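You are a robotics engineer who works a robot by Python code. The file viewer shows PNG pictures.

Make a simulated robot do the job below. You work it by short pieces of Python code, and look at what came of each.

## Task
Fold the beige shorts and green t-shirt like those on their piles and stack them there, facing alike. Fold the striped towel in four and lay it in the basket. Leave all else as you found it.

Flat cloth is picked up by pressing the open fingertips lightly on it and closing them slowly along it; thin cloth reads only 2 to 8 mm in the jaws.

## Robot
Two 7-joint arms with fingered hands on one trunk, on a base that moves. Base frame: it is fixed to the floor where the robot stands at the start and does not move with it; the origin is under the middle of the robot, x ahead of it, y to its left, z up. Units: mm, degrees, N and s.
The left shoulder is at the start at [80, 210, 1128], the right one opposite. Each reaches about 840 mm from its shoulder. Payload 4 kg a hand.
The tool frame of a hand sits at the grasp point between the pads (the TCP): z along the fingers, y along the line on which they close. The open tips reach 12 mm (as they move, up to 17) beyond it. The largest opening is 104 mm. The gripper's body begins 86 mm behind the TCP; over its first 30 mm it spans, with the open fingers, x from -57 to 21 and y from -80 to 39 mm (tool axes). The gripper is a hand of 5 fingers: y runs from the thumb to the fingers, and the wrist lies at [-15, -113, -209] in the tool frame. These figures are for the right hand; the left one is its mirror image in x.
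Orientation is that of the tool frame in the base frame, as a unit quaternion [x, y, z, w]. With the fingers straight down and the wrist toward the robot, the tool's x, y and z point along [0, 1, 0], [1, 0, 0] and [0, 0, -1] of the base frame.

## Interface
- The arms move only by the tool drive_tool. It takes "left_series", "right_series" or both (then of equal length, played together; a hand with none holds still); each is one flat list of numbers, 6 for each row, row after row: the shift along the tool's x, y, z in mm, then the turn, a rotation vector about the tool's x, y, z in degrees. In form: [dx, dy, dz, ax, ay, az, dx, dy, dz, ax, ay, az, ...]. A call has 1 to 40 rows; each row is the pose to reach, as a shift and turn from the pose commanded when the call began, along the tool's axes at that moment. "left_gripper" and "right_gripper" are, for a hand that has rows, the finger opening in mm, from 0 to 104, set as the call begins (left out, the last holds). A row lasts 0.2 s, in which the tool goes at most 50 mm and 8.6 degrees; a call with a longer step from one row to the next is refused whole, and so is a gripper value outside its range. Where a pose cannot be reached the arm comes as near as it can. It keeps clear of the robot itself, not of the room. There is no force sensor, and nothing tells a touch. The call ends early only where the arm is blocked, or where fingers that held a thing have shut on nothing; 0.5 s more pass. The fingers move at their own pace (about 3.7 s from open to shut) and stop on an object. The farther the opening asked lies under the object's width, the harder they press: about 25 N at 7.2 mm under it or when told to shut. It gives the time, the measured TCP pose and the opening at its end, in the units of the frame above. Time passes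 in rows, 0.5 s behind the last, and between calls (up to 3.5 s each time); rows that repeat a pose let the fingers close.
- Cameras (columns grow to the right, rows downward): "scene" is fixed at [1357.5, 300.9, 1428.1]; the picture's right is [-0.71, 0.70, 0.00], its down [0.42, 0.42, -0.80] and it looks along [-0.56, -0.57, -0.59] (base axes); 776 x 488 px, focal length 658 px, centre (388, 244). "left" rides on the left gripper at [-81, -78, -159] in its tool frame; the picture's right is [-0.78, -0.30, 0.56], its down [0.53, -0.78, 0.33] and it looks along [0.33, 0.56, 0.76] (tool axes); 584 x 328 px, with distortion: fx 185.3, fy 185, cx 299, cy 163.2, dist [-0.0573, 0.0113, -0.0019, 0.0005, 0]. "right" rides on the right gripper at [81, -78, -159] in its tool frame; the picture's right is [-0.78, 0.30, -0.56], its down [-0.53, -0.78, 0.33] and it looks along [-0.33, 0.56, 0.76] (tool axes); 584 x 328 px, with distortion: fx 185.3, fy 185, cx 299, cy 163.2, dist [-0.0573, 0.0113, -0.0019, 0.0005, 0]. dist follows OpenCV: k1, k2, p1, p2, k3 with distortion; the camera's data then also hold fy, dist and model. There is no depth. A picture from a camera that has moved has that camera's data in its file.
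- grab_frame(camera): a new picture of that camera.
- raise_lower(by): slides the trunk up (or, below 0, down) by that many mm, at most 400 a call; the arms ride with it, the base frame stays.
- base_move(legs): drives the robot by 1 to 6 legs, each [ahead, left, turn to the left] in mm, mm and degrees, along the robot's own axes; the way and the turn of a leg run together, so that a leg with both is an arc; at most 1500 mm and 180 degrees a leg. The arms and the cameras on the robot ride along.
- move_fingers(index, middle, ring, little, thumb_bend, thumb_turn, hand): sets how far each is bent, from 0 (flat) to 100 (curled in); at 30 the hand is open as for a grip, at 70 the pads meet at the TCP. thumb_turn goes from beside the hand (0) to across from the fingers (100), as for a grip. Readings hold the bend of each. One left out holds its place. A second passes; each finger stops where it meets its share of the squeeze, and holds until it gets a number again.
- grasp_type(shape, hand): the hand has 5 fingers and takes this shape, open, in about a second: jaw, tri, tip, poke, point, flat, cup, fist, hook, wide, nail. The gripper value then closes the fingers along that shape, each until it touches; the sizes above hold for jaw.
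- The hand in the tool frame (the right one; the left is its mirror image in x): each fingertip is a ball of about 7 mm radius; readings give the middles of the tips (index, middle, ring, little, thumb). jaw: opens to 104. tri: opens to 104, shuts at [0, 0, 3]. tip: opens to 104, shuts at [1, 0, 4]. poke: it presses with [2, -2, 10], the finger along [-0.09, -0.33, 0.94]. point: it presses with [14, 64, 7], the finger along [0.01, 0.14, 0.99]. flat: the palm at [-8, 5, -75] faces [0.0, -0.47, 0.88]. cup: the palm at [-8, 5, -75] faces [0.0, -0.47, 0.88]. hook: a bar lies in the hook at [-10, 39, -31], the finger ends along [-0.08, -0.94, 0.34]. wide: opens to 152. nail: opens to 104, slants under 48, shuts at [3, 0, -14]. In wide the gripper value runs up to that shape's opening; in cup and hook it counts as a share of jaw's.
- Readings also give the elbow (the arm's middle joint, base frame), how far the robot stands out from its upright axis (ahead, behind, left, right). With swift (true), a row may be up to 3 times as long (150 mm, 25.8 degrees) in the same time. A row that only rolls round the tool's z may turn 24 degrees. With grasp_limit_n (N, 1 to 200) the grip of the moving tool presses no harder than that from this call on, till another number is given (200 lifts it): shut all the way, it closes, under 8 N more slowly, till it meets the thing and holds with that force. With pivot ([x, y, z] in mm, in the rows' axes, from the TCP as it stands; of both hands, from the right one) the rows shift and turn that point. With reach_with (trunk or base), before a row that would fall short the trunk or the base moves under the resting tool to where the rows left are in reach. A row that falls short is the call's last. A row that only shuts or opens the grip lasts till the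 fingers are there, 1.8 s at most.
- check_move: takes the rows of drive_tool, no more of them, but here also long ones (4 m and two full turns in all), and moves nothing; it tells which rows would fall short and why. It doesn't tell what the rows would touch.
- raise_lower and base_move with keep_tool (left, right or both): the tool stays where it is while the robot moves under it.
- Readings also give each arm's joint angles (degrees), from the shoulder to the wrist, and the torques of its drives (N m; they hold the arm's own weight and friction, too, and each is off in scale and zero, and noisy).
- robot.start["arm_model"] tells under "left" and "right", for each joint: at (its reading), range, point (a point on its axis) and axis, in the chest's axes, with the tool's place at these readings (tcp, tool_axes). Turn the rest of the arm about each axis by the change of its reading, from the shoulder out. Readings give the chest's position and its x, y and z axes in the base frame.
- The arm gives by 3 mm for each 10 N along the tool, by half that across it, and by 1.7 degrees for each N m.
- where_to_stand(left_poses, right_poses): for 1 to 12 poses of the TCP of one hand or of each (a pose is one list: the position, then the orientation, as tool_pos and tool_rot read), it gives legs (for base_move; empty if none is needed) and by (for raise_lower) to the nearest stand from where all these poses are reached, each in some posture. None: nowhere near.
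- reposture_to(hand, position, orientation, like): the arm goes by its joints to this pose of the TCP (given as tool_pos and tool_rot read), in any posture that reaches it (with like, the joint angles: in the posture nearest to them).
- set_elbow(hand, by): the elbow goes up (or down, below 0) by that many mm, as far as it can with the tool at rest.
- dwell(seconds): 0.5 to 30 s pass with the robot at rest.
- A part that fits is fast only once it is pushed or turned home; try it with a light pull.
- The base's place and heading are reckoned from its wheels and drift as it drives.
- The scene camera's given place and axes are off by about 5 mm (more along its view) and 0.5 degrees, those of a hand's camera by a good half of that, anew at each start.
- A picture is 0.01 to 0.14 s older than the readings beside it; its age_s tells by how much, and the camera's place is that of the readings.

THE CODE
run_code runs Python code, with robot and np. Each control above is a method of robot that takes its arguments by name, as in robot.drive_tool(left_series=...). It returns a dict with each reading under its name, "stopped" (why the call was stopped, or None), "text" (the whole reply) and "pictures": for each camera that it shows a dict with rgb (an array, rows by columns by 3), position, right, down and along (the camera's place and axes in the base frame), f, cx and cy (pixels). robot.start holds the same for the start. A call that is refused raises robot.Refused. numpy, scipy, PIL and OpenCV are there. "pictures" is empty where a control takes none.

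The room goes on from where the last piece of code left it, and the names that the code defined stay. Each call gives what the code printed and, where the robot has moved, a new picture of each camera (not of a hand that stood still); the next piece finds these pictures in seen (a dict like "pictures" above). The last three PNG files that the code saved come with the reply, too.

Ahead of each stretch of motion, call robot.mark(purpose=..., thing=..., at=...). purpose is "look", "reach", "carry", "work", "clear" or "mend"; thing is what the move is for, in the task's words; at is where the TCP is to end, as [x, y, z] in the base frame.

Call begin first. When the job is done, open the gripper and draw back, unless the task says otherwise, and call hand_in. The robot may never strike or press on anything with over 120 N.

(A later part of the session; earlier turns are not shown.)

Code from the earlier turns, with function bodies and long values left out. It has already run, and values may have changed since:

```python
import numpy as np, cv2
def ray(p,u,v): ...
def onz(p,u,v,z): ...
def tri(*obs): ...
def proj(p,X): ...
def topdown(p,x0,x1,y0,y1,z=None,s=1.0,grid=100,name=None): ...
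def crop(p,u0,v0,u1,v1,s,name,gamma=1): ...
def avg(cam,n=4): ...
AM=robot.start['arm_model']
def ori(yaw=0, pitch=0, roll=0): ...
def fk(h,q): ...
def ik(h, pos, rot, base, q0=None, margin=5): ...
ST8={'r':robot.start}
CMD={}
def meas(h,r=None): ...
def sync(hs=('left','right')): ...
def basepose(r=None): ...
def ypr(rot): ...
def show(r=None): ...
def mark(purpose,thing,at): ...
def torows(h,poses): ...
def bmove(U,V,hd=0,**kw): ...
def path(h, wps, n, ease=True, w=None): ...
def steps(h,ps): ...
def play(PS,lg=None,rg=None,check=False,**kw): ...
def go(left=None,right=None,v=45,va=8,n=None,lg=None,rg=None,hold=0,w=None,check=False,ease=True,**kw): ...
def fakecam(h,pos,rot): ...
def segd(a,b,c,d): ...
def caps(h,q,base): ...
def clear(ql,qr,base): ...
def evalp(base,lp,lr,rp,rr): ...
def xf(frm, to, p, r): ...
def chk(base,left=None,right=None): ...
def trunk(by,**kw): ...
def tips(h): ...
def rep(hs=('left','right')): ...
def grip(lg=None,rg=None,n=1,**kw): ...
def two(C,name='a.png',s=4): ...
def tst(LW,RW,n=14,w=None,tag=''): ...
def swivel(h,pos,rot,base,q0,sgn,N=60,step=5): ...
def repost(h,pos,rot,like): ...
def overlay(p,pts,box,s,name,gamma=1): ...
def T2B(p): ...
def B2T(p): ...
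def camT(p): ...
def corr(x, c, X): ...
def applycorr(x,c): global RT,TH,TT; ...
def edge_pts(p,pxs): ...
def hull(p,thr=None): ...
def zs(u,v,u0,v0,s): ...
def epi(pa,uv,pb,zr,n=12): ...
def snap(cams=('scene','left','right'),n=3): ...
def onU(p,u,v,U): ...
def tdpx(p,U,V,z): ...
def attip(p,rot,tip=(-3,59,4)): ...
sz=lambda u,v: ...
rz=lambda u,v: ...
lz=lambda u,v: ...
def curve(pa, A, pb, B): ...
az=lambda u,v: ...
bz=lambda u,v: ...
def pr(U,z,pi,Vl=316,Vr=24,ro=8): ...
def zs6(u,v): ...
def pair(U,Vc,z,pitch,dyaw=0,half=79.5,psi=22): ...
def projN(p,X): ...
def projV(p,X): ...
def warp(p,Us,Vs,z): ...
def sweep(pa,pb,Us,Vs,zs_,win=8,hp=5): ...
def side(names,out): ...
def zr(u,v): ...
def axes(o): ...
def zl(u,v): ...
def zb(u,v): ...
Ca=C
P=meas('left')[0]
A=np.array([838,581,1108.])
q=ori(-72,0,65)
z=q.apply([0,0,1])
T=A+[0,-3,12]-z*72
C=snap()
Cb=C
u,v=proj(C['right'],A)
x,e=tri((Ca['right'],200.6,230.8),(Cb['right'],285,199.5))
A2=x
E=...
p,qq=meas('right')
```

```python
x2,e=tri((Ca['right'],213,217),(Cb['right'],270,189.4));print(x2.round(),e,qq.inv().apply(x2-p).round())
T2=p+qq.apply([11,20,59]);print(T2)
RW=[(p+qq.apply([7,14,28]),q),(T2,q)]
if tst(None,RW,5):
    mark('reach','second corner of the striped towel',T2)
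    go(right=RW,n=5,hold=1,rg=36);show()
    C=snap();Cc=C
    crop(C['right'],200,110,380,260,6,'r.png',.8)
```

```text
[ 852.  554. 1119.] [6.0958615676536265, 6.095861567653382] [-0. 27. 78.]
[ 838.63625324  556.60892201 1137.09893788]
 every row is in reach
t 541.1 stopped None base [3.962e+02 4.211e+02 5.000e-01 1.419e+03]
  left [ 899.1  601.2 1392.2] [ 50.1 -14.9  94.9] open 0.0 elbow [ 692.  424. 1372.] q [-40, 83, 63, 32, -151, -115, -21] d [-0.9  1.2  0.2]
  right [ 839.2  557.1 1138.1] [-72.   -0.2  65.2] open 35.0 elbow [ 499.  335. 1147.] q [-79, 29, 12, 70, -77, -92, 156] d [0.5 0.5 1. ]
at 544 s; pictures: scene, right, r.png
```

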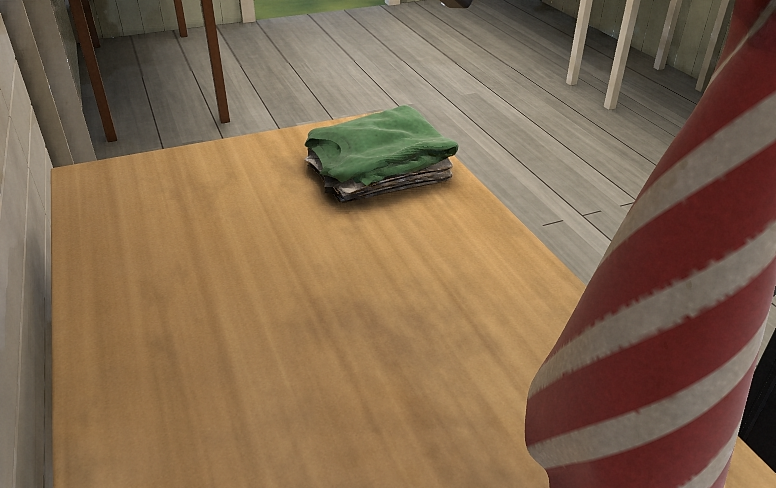

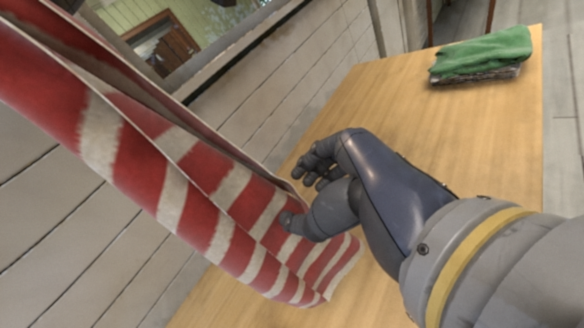

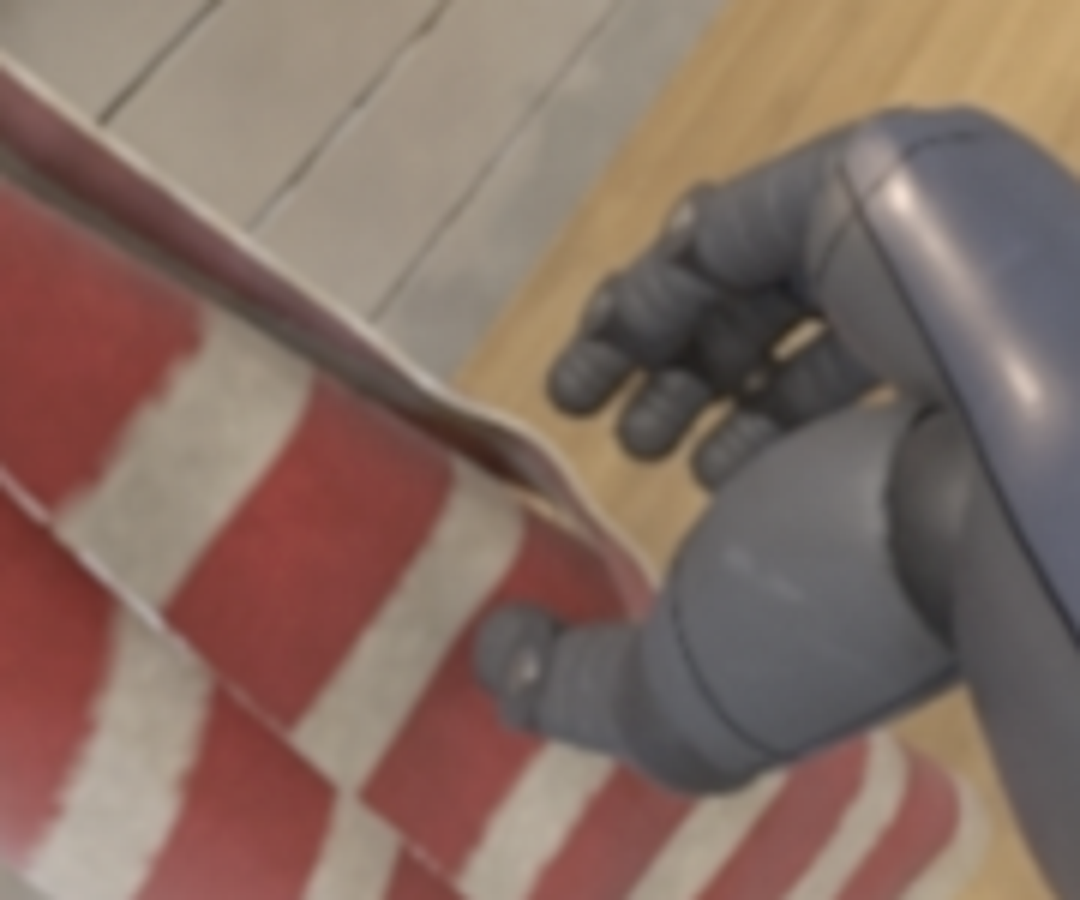

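```python
overlay(Cc['right'],E+[A2],(200,110,380,260),6,'a.png',.8)
E2=curve(Ca['right'],[(200.6,230.8),(196,222),(190,217),(180,208),(170,200)],Cc['right'],[(312,213),(309,206),(299,194),(290,183),(275,176),(250,158),(200,119)])
p,qq=meas('right')
for e_ in E2: print(qq.inv().apply(e_-p).round())
```

```text
[201. 231.] [ 823.  562. 1124.] 0.2
[196 222] [ 827.  558. 1139.] 0.1
[190 217] [ 829.  557. 1151.] 0.1
[180 208] [ 832.  556. 1170.] 0.0
[170 200] [ 838.  560. 1185.] 0.3
[-18. -10.  -7.]
[ -4.  -4. -10.]
[  8.  -3. -15.]
[ 26.  -2. -19.]
[ 43.  -3. -20.]
at 544 s; pictures: a.png
```

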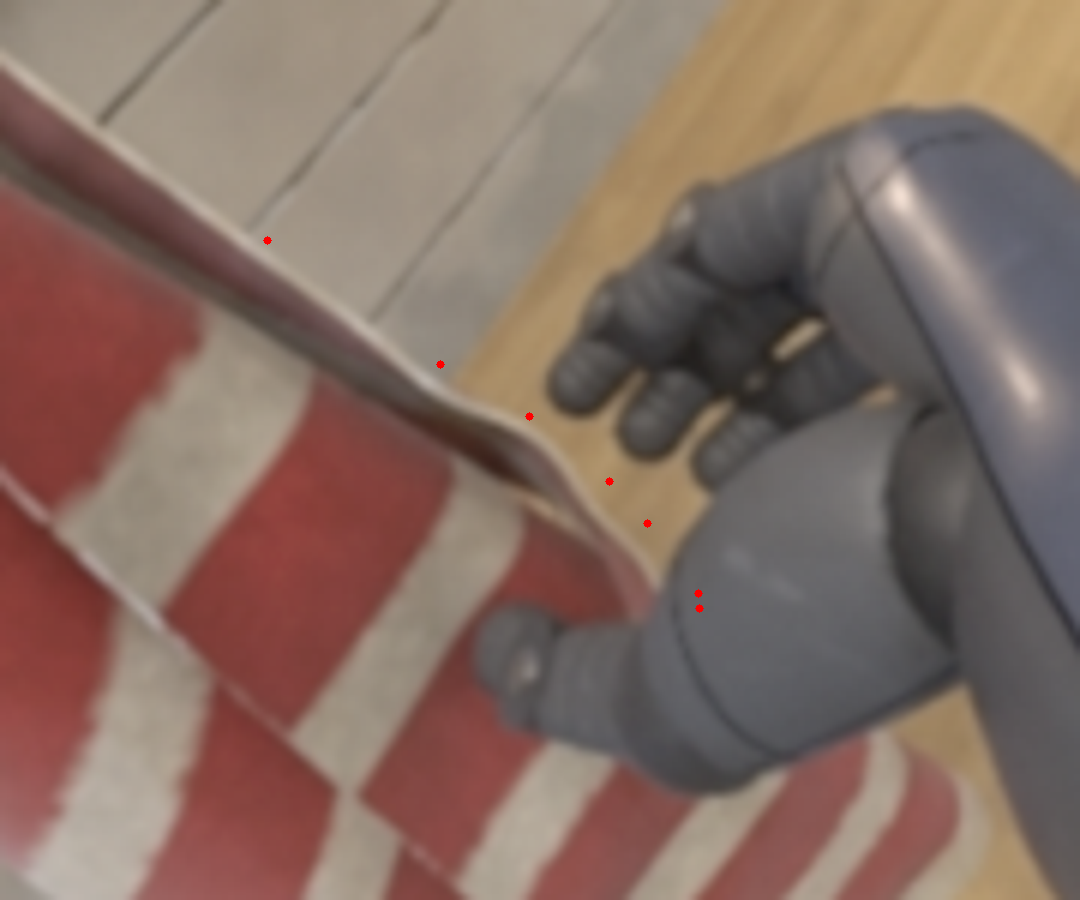

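```python
C=snap(('right','scene'));crop(C['right'],200,110,380,260,5,'a.png',.8)
T3=p+qq.apply([0,-2,4])
go(right=[(T3,q)],n=1);grip(rg=0,n=2);show()
C=snap();Cd=C
crop(C['right'],200,110,380,260,5,'b.png',.8);side(['a.png','b.png'],'r.png')
```

```text
t 547.0 stopped None base [3.962e+02 4.211e+02 5.000e-01 1.419e+03]
  left [ 899.1  601.2 1392.2] [ 50.1 -14.9  94.9] open 0.0 elbow [ 692.  424. 1372.] q [-40, 83, 63, 32, -151, -115, -20] d [-0.9  1.2  0.2]
  right [ 842.6  560.8 1137.9] [-72.   -0.2  65.2] open 0.0 elbow [ 501.  339. 1149.] q [-78, 30, 12, 69, -77, -91, 156] d [0.6 0.7 1.5]
at 552 s; pictures: scene, right, a.png, b.png, r.png
```

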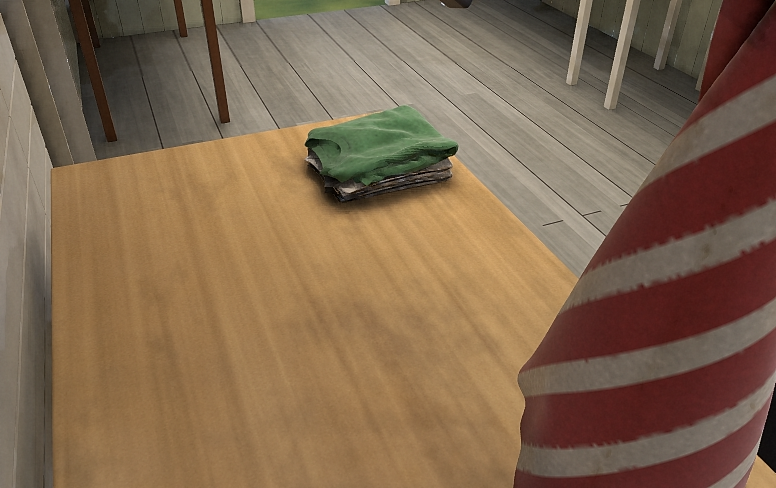

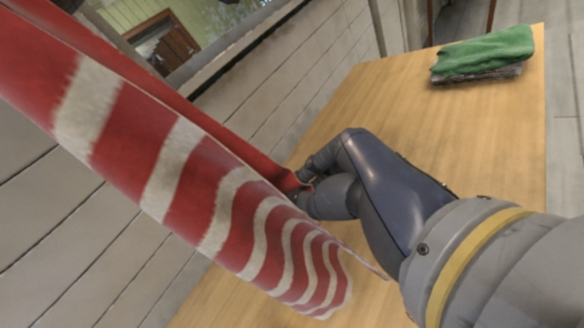

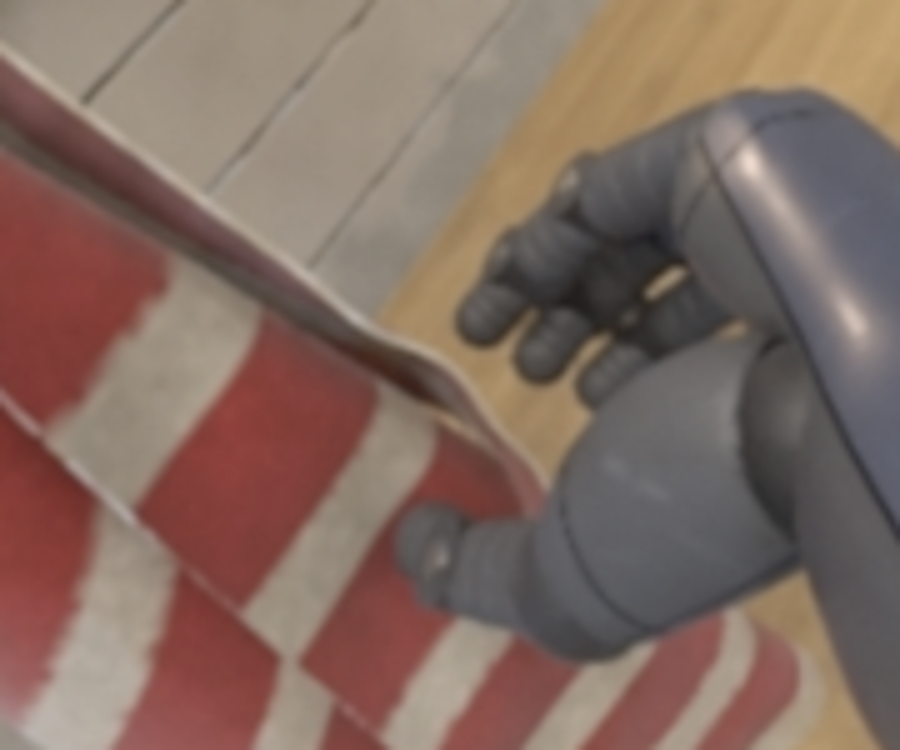

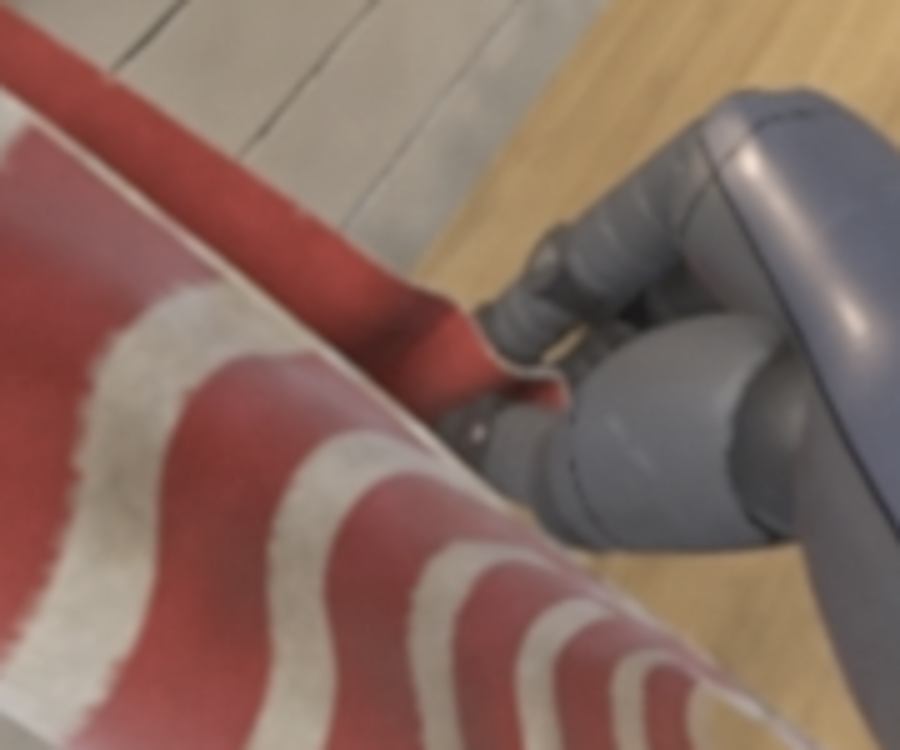

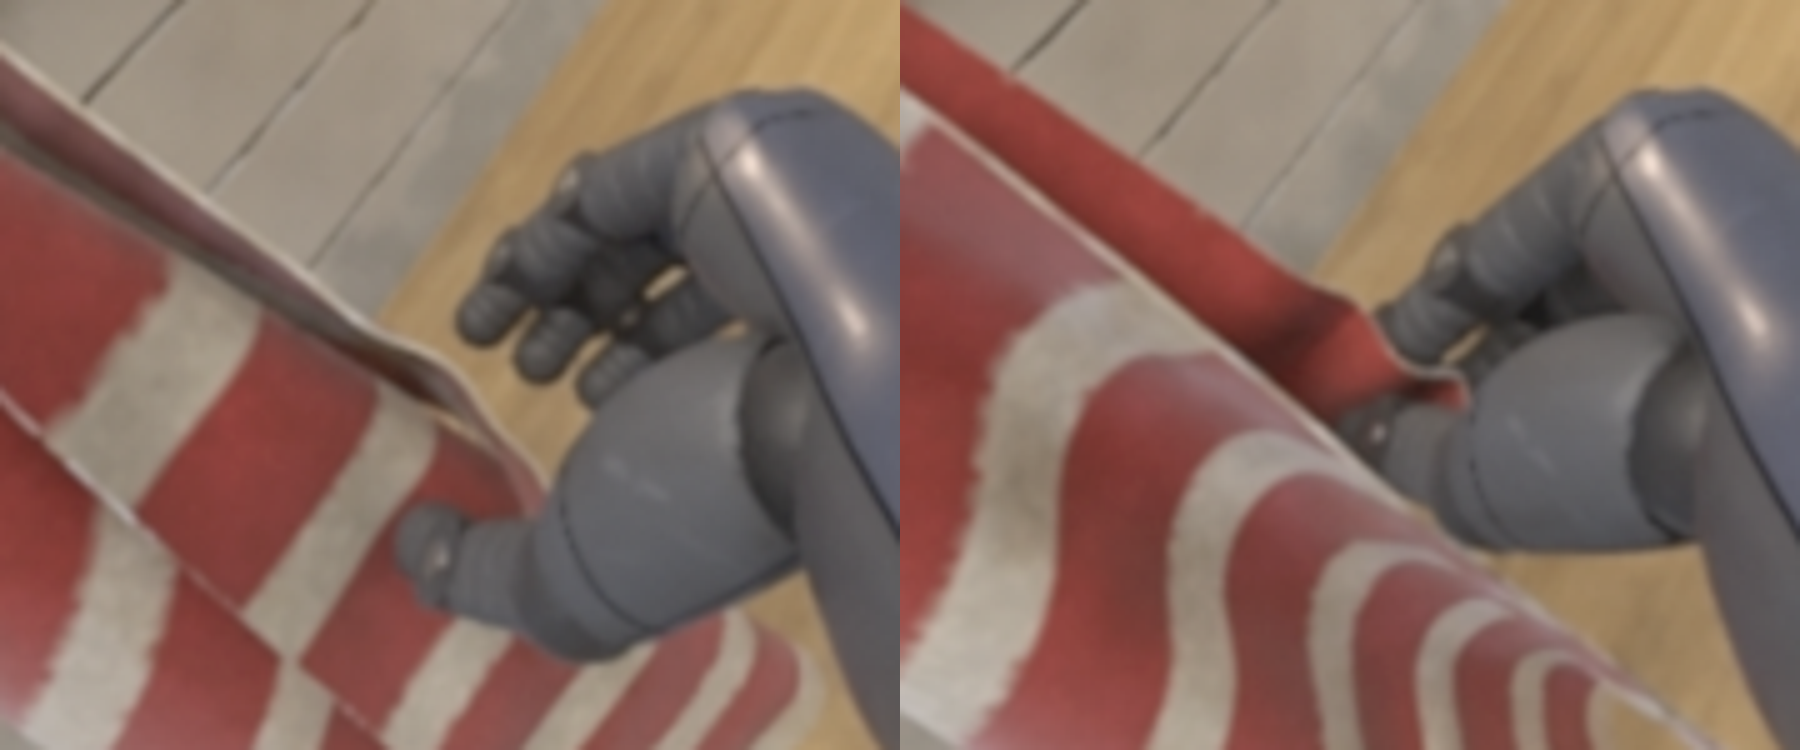

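```python
def dist_check(LW,RW,n,w):
    a=path('left',LW,n,w=w);b=path('right',RW,n,w=w)
    print([round(np.linalg.norm(x[0]-y[0])) for x,y in zip(a,b)],steps('left',a),steps('right',b))
LW=[((890,575,1395),ori(35,-5,75)),((870,525,1395),ori(15,15,45)),((840,470,1385),ori(0,35,15)),((820,440,1360),ori(-3,42,0))]
RW=[((830,455,1165),ori(-45,5,60)),((835,318,1237),ori(-15,18,40)),((830,215,1315),ori(0,35,15)),((820,172,1360),ori(3,42,0))]
w=[1,1,1,.6]
dist_check(LW,RW,22,w)
tst(LW,RW,22,w)
for h,W in(('left',LW),('right',RW)):
    q0=ST8['r'][h+'_joint angles']
    for p_,r_ in W:
        q0,e,el=ik(h,p_,r_,basepose(),q0);print(h,q0.round(),round(e,1),el.round())
```

```text
[266, 267, 267, 267, 267, 266, 266, 265, 264, 263, 262, 263, 263, 263, 264, 264, 264, 265, 265, 266, 267, 268] (np.float64(12.54432509213551), np.float64(8.825724424844323)) (np.float64(33.67199655089747), np.float64(7.154856322200032))
 right hand would fall short: row 20, 21, 22 (row 20: the arm would meet the robot's body; short by 11.0 mm and 3.0 degrees; the last pose is in reach with the trunk moved
left [ -53.   82.   56.   50. -138. -103.  -12.] 0.0 [ 638.  386. 1365.]
left [ -76.   74.   48.   86. -118.  -81.   -6.] 0.0 [ 529.  351. 1326.]
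left [-94.  60.  48. 120. -81. -66. -11.] 0.0 [ 442.  378. 1259.]
left [-97.  42.  50. 132. -57. -66.  -3.] 0.0 [ 434.  442. 1188.]
right [-74.  -3.  18. 114. -55. -67. 122.] 0.0 [ 460.  179. 1120.]
right [-50.  -2.  47. 136.  17. -69.  30.] 0.0 [ 450.  202. 1120.]
right [-18.  23.  45. 141.  28. -97. -13.] 0.0 [ 570.  257. 1138.]
right [ 19.  30.  12. 142.  32. -99.  -9.] 13.4 [ 602.  172. 1149.]
at 552 s; pictures: scene
```

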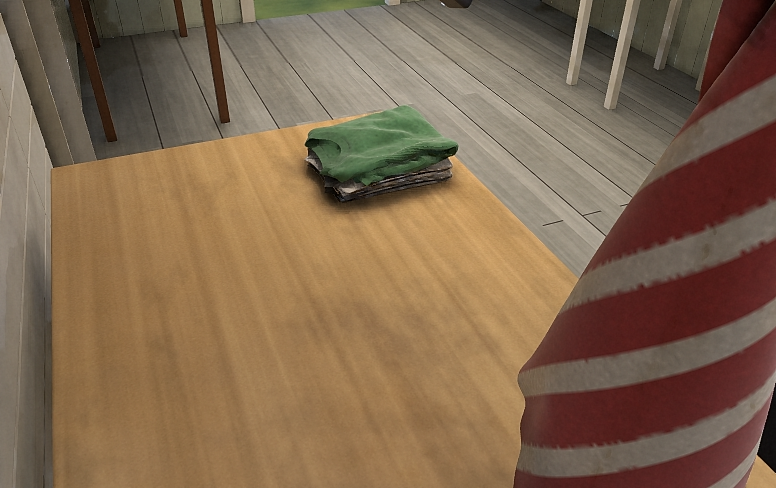

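```python
LW=[((900,580,1395),ori(35,-5,75)),((900,535,1395),ori(15,10,45)),((895,485,1380),ori(0,22,15)),((885,455,1345),ori(-3,25,0))]
RW=[((845,460,1163),ori(-45,5,60)),((870,328,1235),ori(-15,13,40)),((885,230,1308),ori(0,22,15)),((885,187,1345),ori(3,25,0))]
w=[1,1,1,.6]
dist_check(LW,RW,25,w)
tst(LW,RW,25,w)
for cz in(1419,1340,1260):
  print(cz)
  for U,z_,pi in((850,1290,20),(1100,1045,15),(1100,1045,30),(860,815,35)):
    out=[]
    for h,V,y,q0 in(('left',455,-3,[-20,40,0,100,-60,-80,0]),('right',187,3,[20,30,0,100,60,-80,0])):
        s,e,el=ik(h,(U,V,z_),ori(y,pi,0),(396,421,.5,cz),q0);out.append((s.round().astype(int).tolist(),round(e,1)))
    print(U,z_,pi,out)
```

```text
[266, 267, 267, 267, 267, 267, 267, 267, 267, 265, 264, 263, 263, 264, 264, 264, 264, 264, 265, 265, 266, 266, 266, 267, 268] (np.float64(9.535915889410418), np.float64(7.1477925659636155)) (np.float64(29.72422340158753), np.float64(6.175366006025936))
 every row is in reach
1419
850 1290 20 [([-34, 35, -3, 122, -27, -105, 14], 0.0), ([27, 32, -14, 132, 19, -106, 2], 0.0)]
1100 1045 15 [([-23, 43, 10, 49, -21, -41, 18], 0.0), ([13, 38, -13, 58, 13, -43, -7], 0.0)]
1100 1045 30 [([-15, 34, -9, 54, -35, -28, 44], 0.0), ([10, 29, -5, 62, 21, -25, -20], 0.0)]
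860 815 35 [([-22, 5, -24, 40, -113, -43, 138], 0.0), ([47, -5, -24, 49, 135, -34, -150], 0.0)]
1340
850 1290 20 [([-50, 55, 14, 118, -42, -110, -4], 0.0), ([46, 62, -32, 127, 44, -110, 28], 0.0)]
1100 1045 15 [([-22, 47, 6, 58, -17, -54, 15], 0.0), ([16, 43, -17, 66, 14, -56, -2], 0.0)]
1100 1045 30 [([-17, 37, -5, 65, -24, -39, 29], 0.0), ([13, 32, -9, 73, 15, -38, -11], 0.0)]
860 815 35 [([-36, -5, -5, 67, -98, -35, 113], 0.0), ([51, -15, -22, 74, 102, -29, -120], 0.0)]
1260
850 1290 20 [([-58, 75, 20, 109, -56, -110, -17], 0.0), ([50, 84, -30, 118, 60, -110, 37], 0.0)]
1100 1045 15 [([-26, 54, 15, 63, -21, -64, 8], 0.0), ([16, 50, -17, 71, 15, -67, 0], 0.0)]
1100 1045 30 [([-19, 42, -2, 72, -19, -51, 21], 0.0), ([14, 39, -11, 80, 13, -51, -5], 0.0)]
860 815 35 [([-31, -9, -8, 86, -78, -35, 86], 0.0), ([22, -19, -4, 93, 79, -20, -86], 0.0)]
at 552 s; pictures: scene
```

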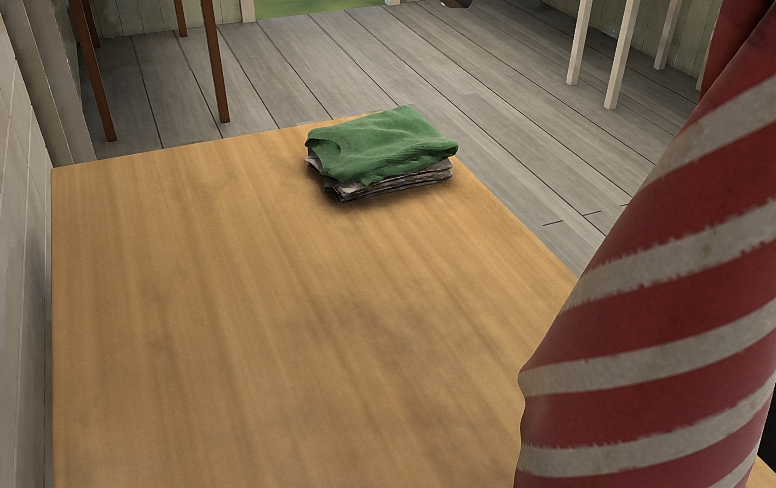

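```python
mark('work','spread the striped towel',(885,187,1345))
go(left=LW,right=RW,n=25,w=w,hold=1);show()
C=snap()
crop(C['left'],0,0,584,328,2,'l.png');crop(C['right'],0,0,584,328,2,'r.png')
```

```text
t 559.0 stopped None base [3.962e+02 4.211e+02 5.000e-01 1.418e+03]
  left [ 884.2  454.9 1345.6] [-2.6 25.  -0.1] open 0.0 elbow [ 467.  335. 1350.] q [-88, 78, 65, 119, -61, -63, -31] d [-0.8 -0.1  0.6]
  right [ 885.9  187.1 1345.2] [ 2.7 25.   0.3] open 0.0 elbow [ 682.  262. 1204.] q [-12, 48, 26, 128, -2, -111, -21] d [0.9 0.1 0.2]
at 559 s; pictures: scene, right, left, l.png, r.png
```

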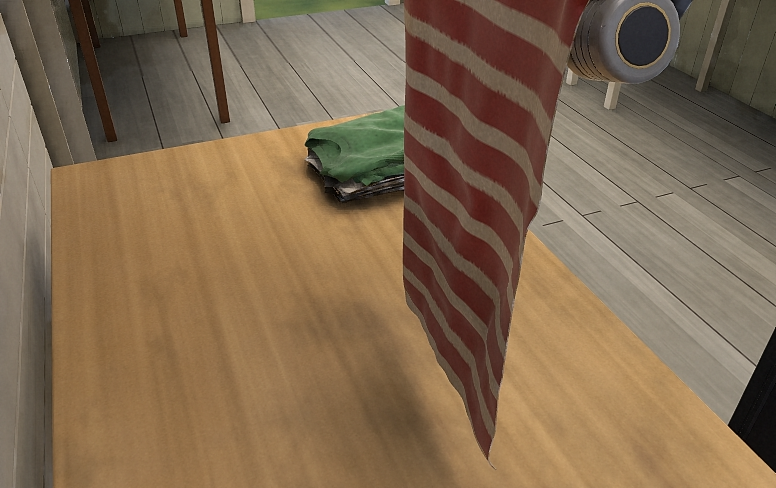

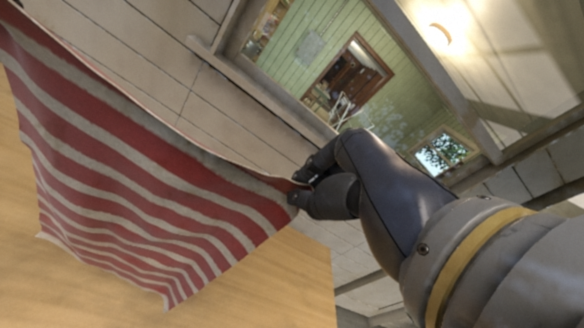

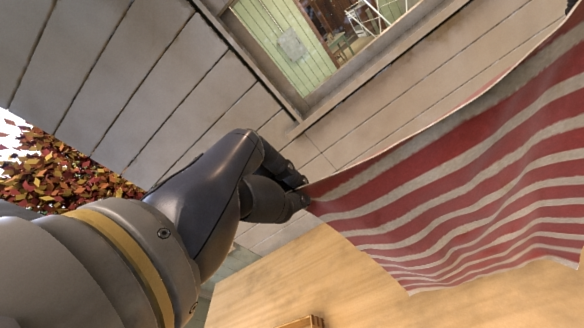

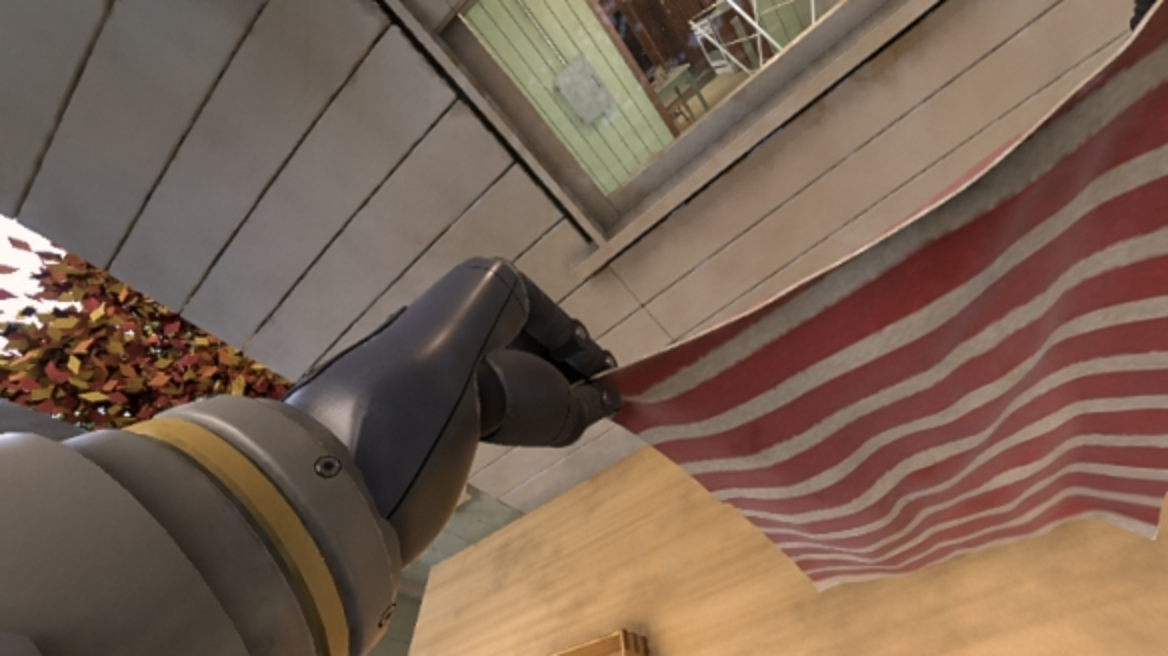

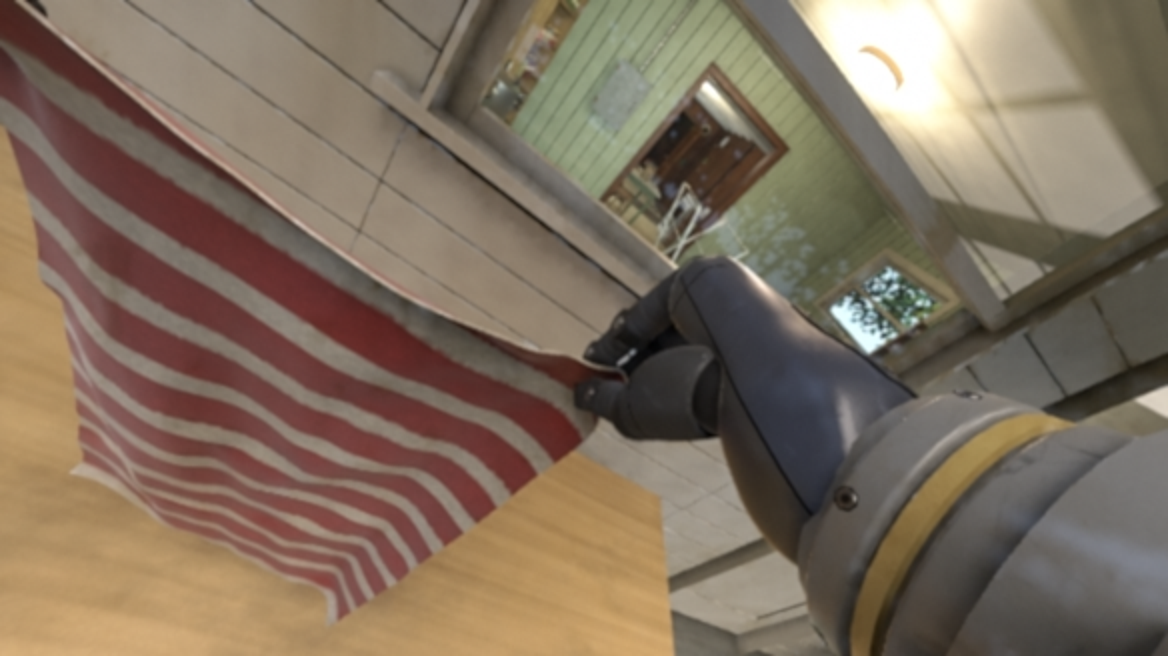

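```python
C=snap();Ce=C
crop(C['left'],290,0,584,328,3.5,'l.png');crop(C['right'],0,0,330,328,3.5,'r.png');crop(C['scene'],360,200,600,488,4,'s.png')
```

```text
at 559 s; pictures: l.png, r.png, s.png
```

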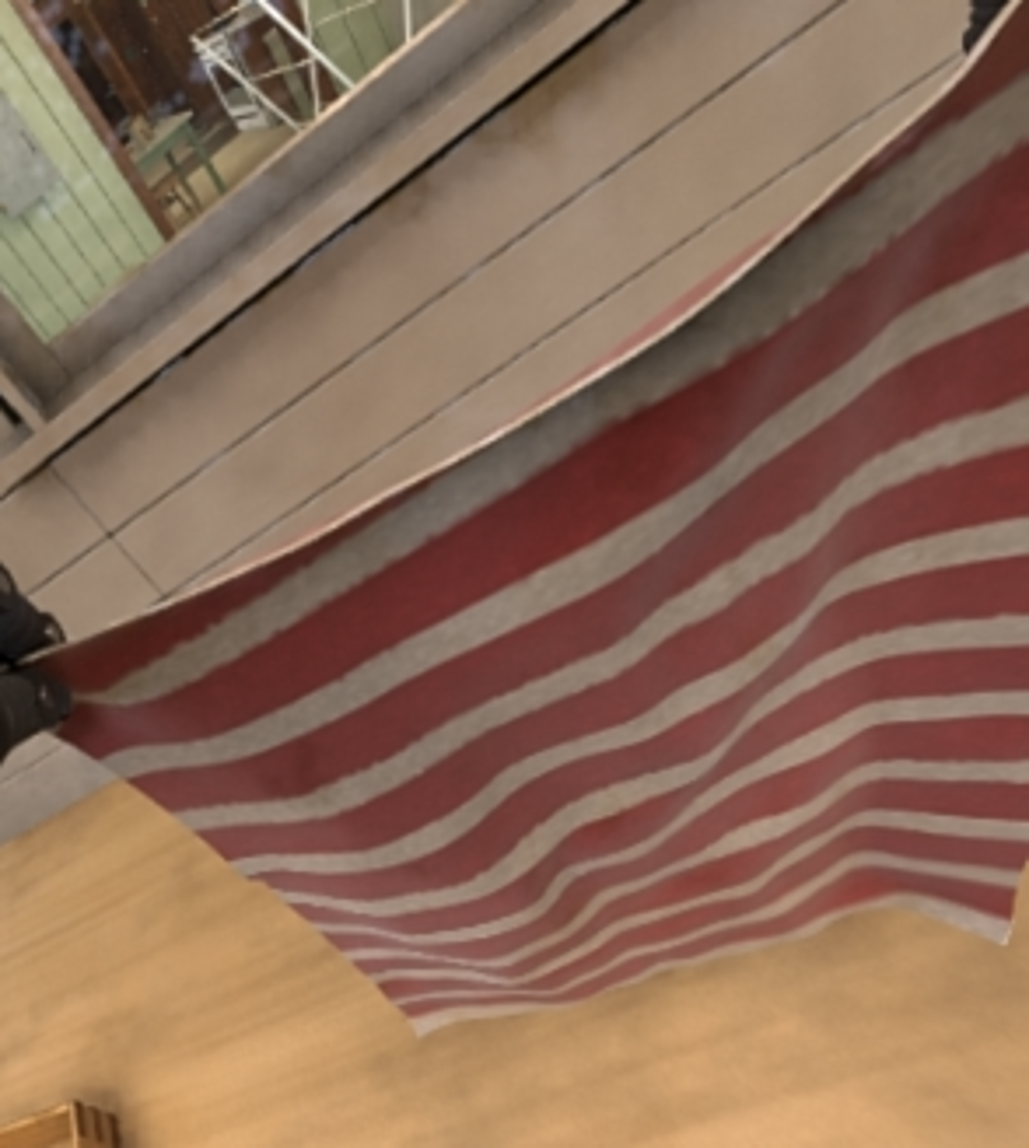

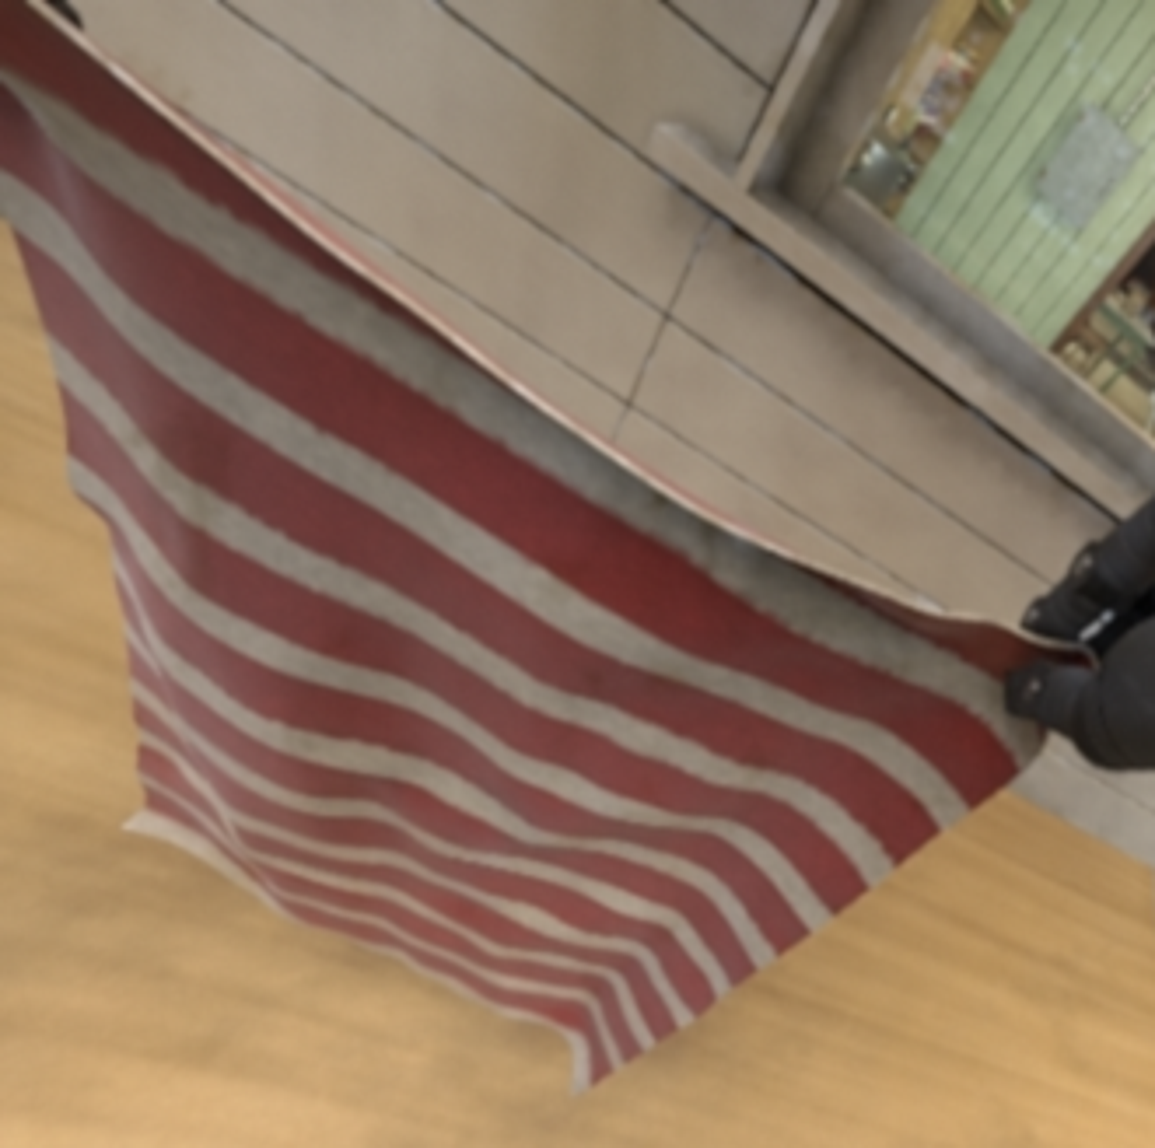

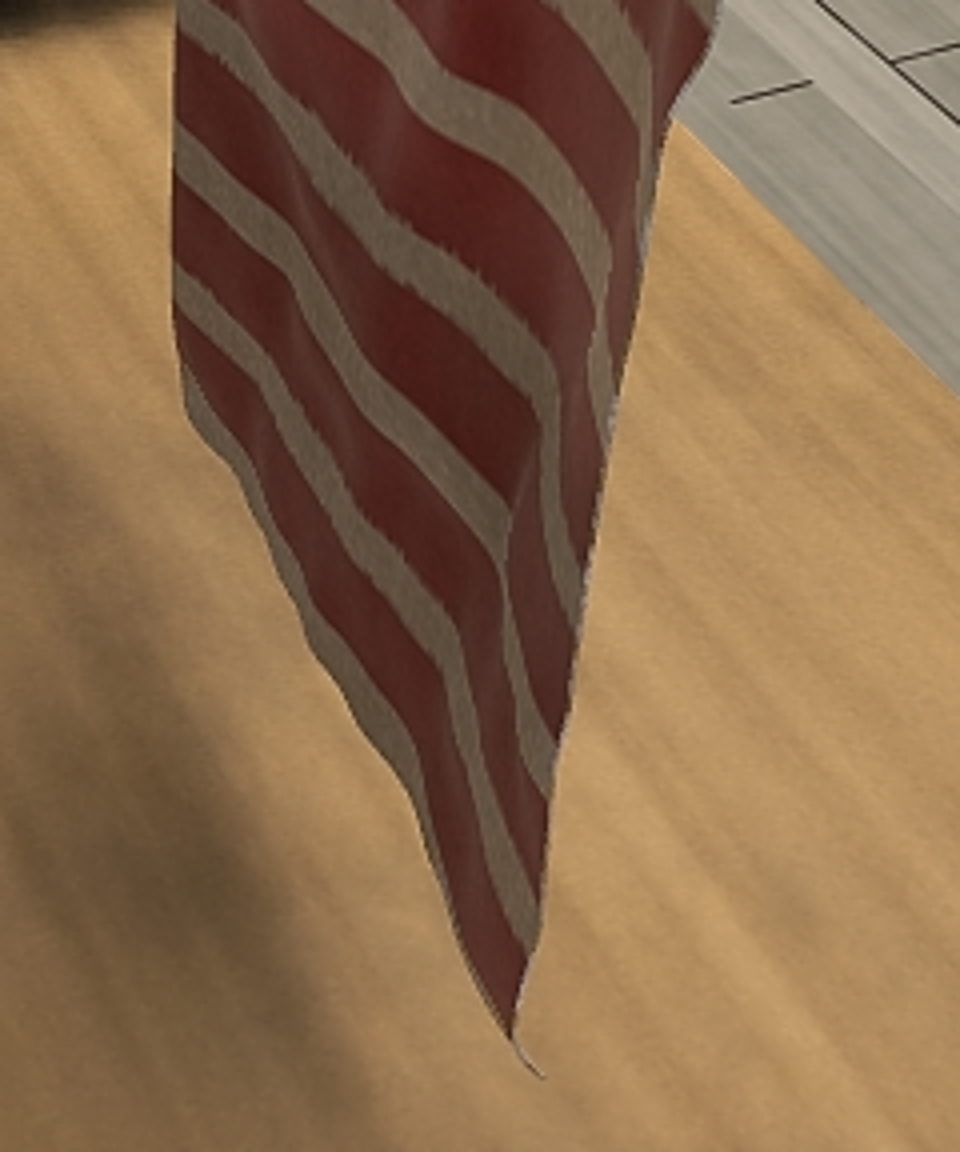

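```python
f=lambda u,v,u0=0,v0=0,s=3.5:(u0+u/s-.5,v0+v/s-.5)
L_=C['left'];R_=C['right'];S_=C['scene']
print(tri((L_,*f(419,1037,290)),(R_,*f(121,828))),tri((L_,*f(419,1037,290)),(R_,*f(121,828)),(S_,*f(545,1079,360,200,4))))
print(tri((L_,*f(1007,945,290)),(R_,*f(576,1096))))
top=curve(L_,[f(a,b,290) for a,b in[(70,641),(200,590),(330,527),(450,463),(560,397),(660,337),(750,265),(860,168),(950,85)]],R_,[f(a,b) for a,b in[(60,18),(200,140),(350,262),(500,375),(620,460),(750,540),(860,590),(930,614),(1000,623),(1085,648)]])
top=np.array([meas('left')[0]]+top+[meas('right')[0]]);print(np.linalg.norm(np.diff(top[1:-1],axis=0),axis=1).sum(),np.linalg.norm(top[1]-top[-2]))
```

```text
(array([905.60734248, 477.98379869, 905.68339157]), [0.4148069349299995, 0.4148069349301633]) (array([910.67547899, 481.69139281, 890.89033345]), [1.5065541031934389, 2.070209941188456, 1.6996271836126802])
(array([864.45568335, 195.60066617, 889.22134181]), [2.9772025499304036, 2.9772025499307078])
[310. 183.] [ 579.  316. 1573.] 0.0
[347. 168.] [ 878.  399. 1350.] 0.0
[384. 150.] [ 886.  363. 1337.] 0.0
[418. 132.] [ 908.  323. 1315.] 0.1
[450. 113.] [ 872.  309. 1345.] 0.8
[478.  96.] [ 852.  302. 1362.] 1.2
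[504.  75.] [ 839.  297. 1375.] 0.3
[535.  48.] [ 810.  311. 1402.] 0.0
[561.  24.] [ 799.  316. 1413.] 0.0
626.0902123176492 272.39443865710894
at 559 s; pictures: none, as the robot has not moved
```

```python
def pr(U,z,pi,Vc=321,half=135.5,y=3): return ((U,Vc+half,z),ori(-y,pi,0)),((U,Vc-half,z),ori(y,pi,0))
b=basepose()
for base in((306,421,.5,1418),(306,421,.5,1338),(306,330,.5,1338)):
    Vc=321+base[1]-421
    PP=[pr(800,1262,22,Vc),pr(860,1205,20,Vc),pr(950,1120,18,Vc),pr(1030,1040,20,Vc),pr(930,940,30,Vc),pr(815,818,35,Vc)]
    try: chk(base,left=[x[0] for x in PP],right=[x[1] for x in PP])
    except Exception as e: print(e)
```

```text
(306, 421, 0.5, 1418) | every row is in reach
(306, 421, 0.5, 1338) | every row is in reach
(306, 330, 0.5, 1338) | every row is in reach
at 559 s; pictures: scene
```

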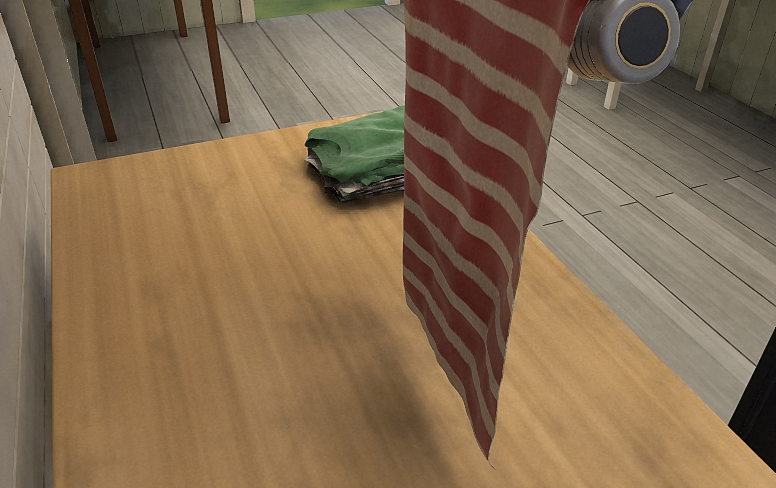

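```python
mark('work','fold the striped towel in half',(779,187,1270))
bmove(292,421,0.5);trunk(-72);show()
Vc=(CMD['left'][0][1]+CMD['right'][0][1])/2;print(Vc)
PP=[pr(835,1245,20,Vc),pr(915,1170,15,Vc),pr(1012,1055,18,Vc)]
LW=[x[0] for x in PP];RW=[x[1] for x in PP]
if tst(LW,RW,16):
    mark('work','fold the striped towel in half',RW[-1][0])
    go(left=LW,right=RW,n=16);show()
    C=snap();Cf=C
    crop(C['left'],0,0,584,328,2,'l.png');crop(C['right'],0,0,584,328,2,'r.png')
```

```text
t 563.0 stopped None base [2.9420e+02 4.1790e+02 5.0000e-01 1.3461e+03]
  left [ 779.2  456.3 1274.2] [-2.6 25.  -0.1] open 0.0 elbow [ 362.  336. 1279.] q [-88, 79, 65, 119, -61, -63, -31] d [0. 0. 0.]
  right [ 780.6  187.8 1274.2] [ 2.7 24.9  0.2] open 0.0 elbow [ 579.  263. 1133.] q [-12, 48, 26, 128, -2, -112, -21] d [0. 0. 0.]
322.02144863450354
 every row is in reach
t 567.6 stopped None base [2.9420e+02 4.1790e+02 5.0000e-01 1.3458e+03]
  left [1011.3  457.3 1054.7] [-2.9 18.2 -0.2] open 0.0 elbow [ 543.  413. 1226.] q [-48, 67, 79, 59, -46, -34, -23] d [-0.7 -0.3 -0.3]
  right [1012.7  187.4 1055.3] [ 3.1 18.  -0. ] open 0.0 elbow [ 567.  246. 1119.] q [-8, 44, 25, 66, 1, -54, -22] d [0.7 0.9 0.3]
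at 569 s; pictures: scene, right, left, l.png, r.png
```

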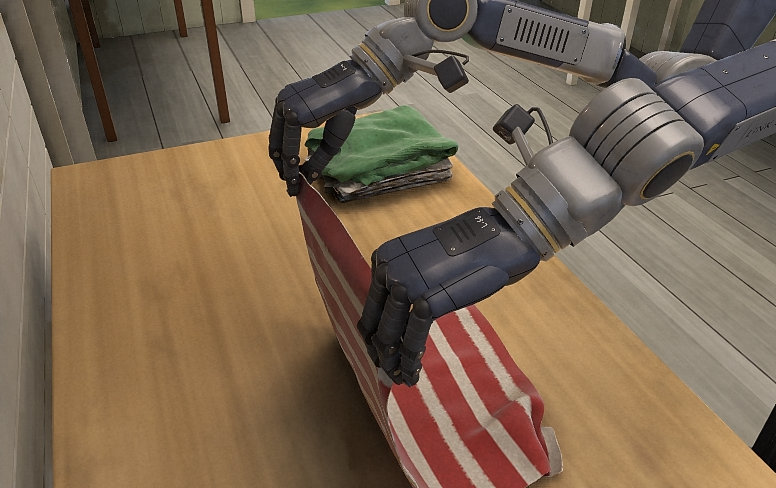

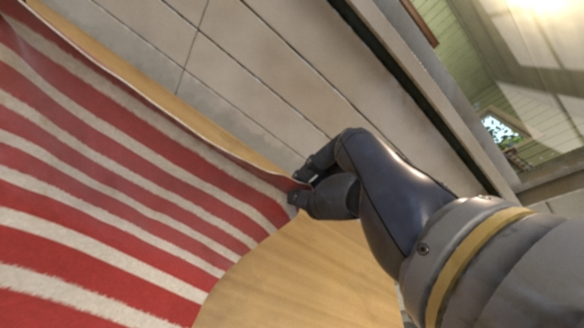

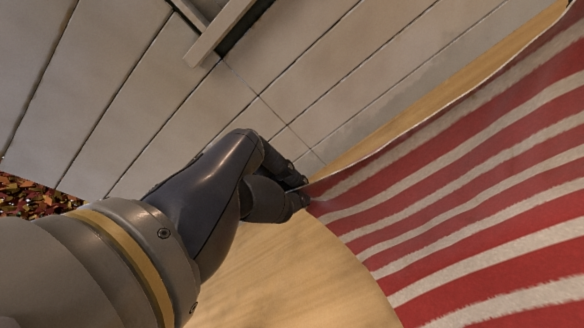

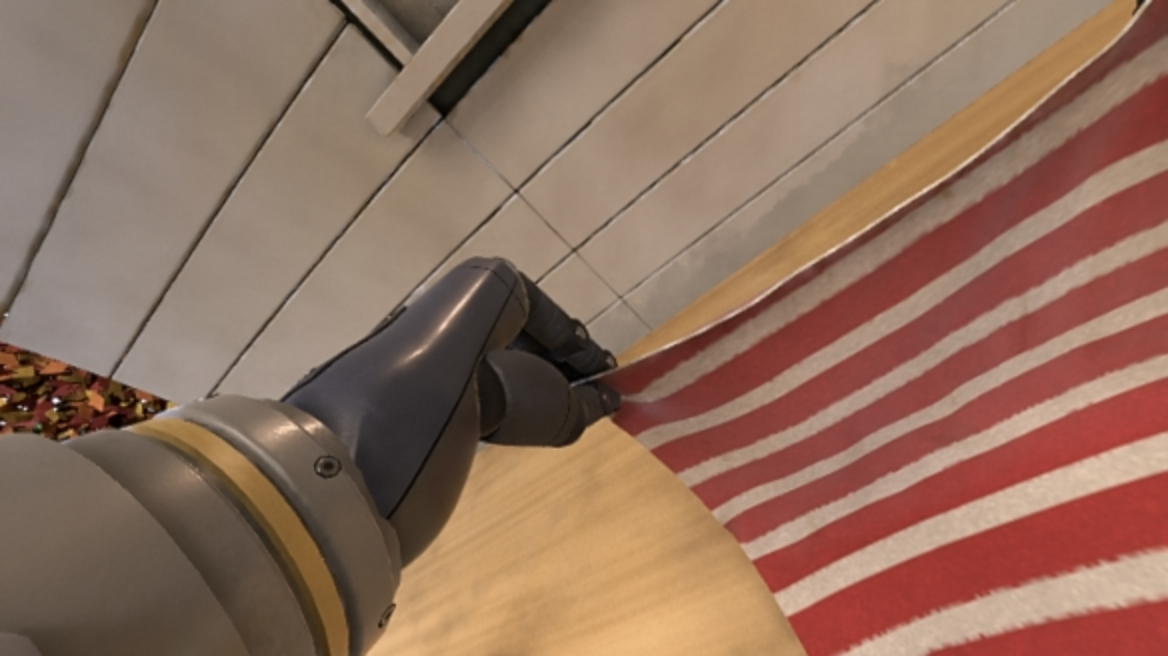

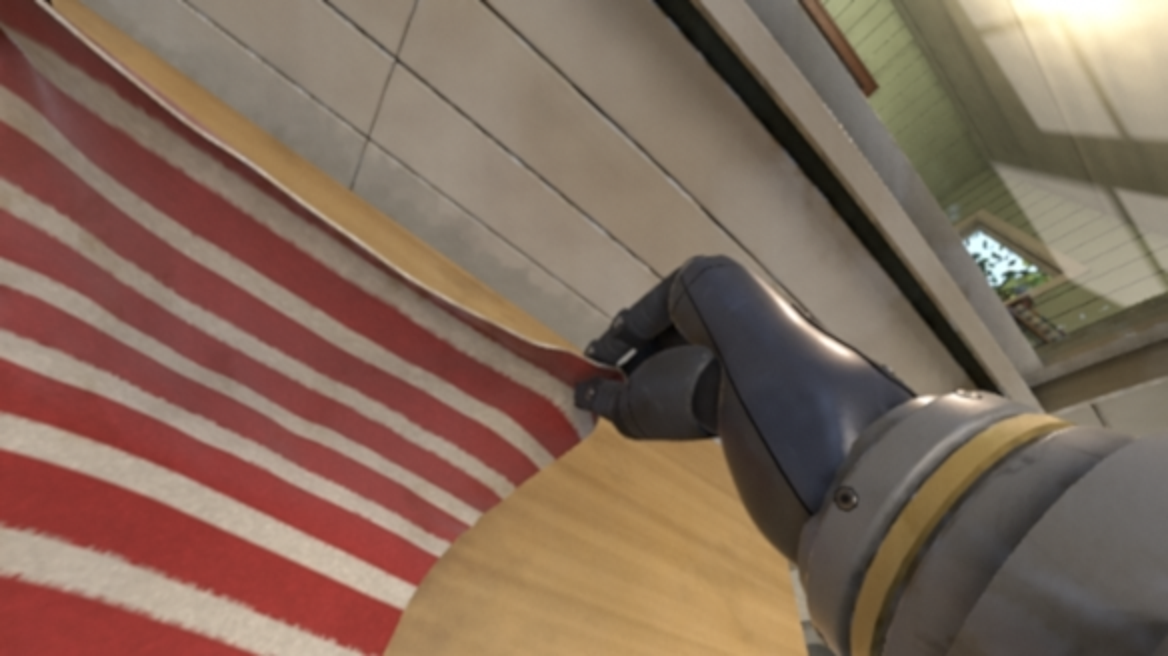

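```python
crop(C['scene'],400,280,600,488,5,'s.png',.85)
topdown(C['scene'],700,1060,100,540,z=803,s=2.2,grid=50,name='t.png');
```

```text
at 569 s; pictures: s.png, t.png
```

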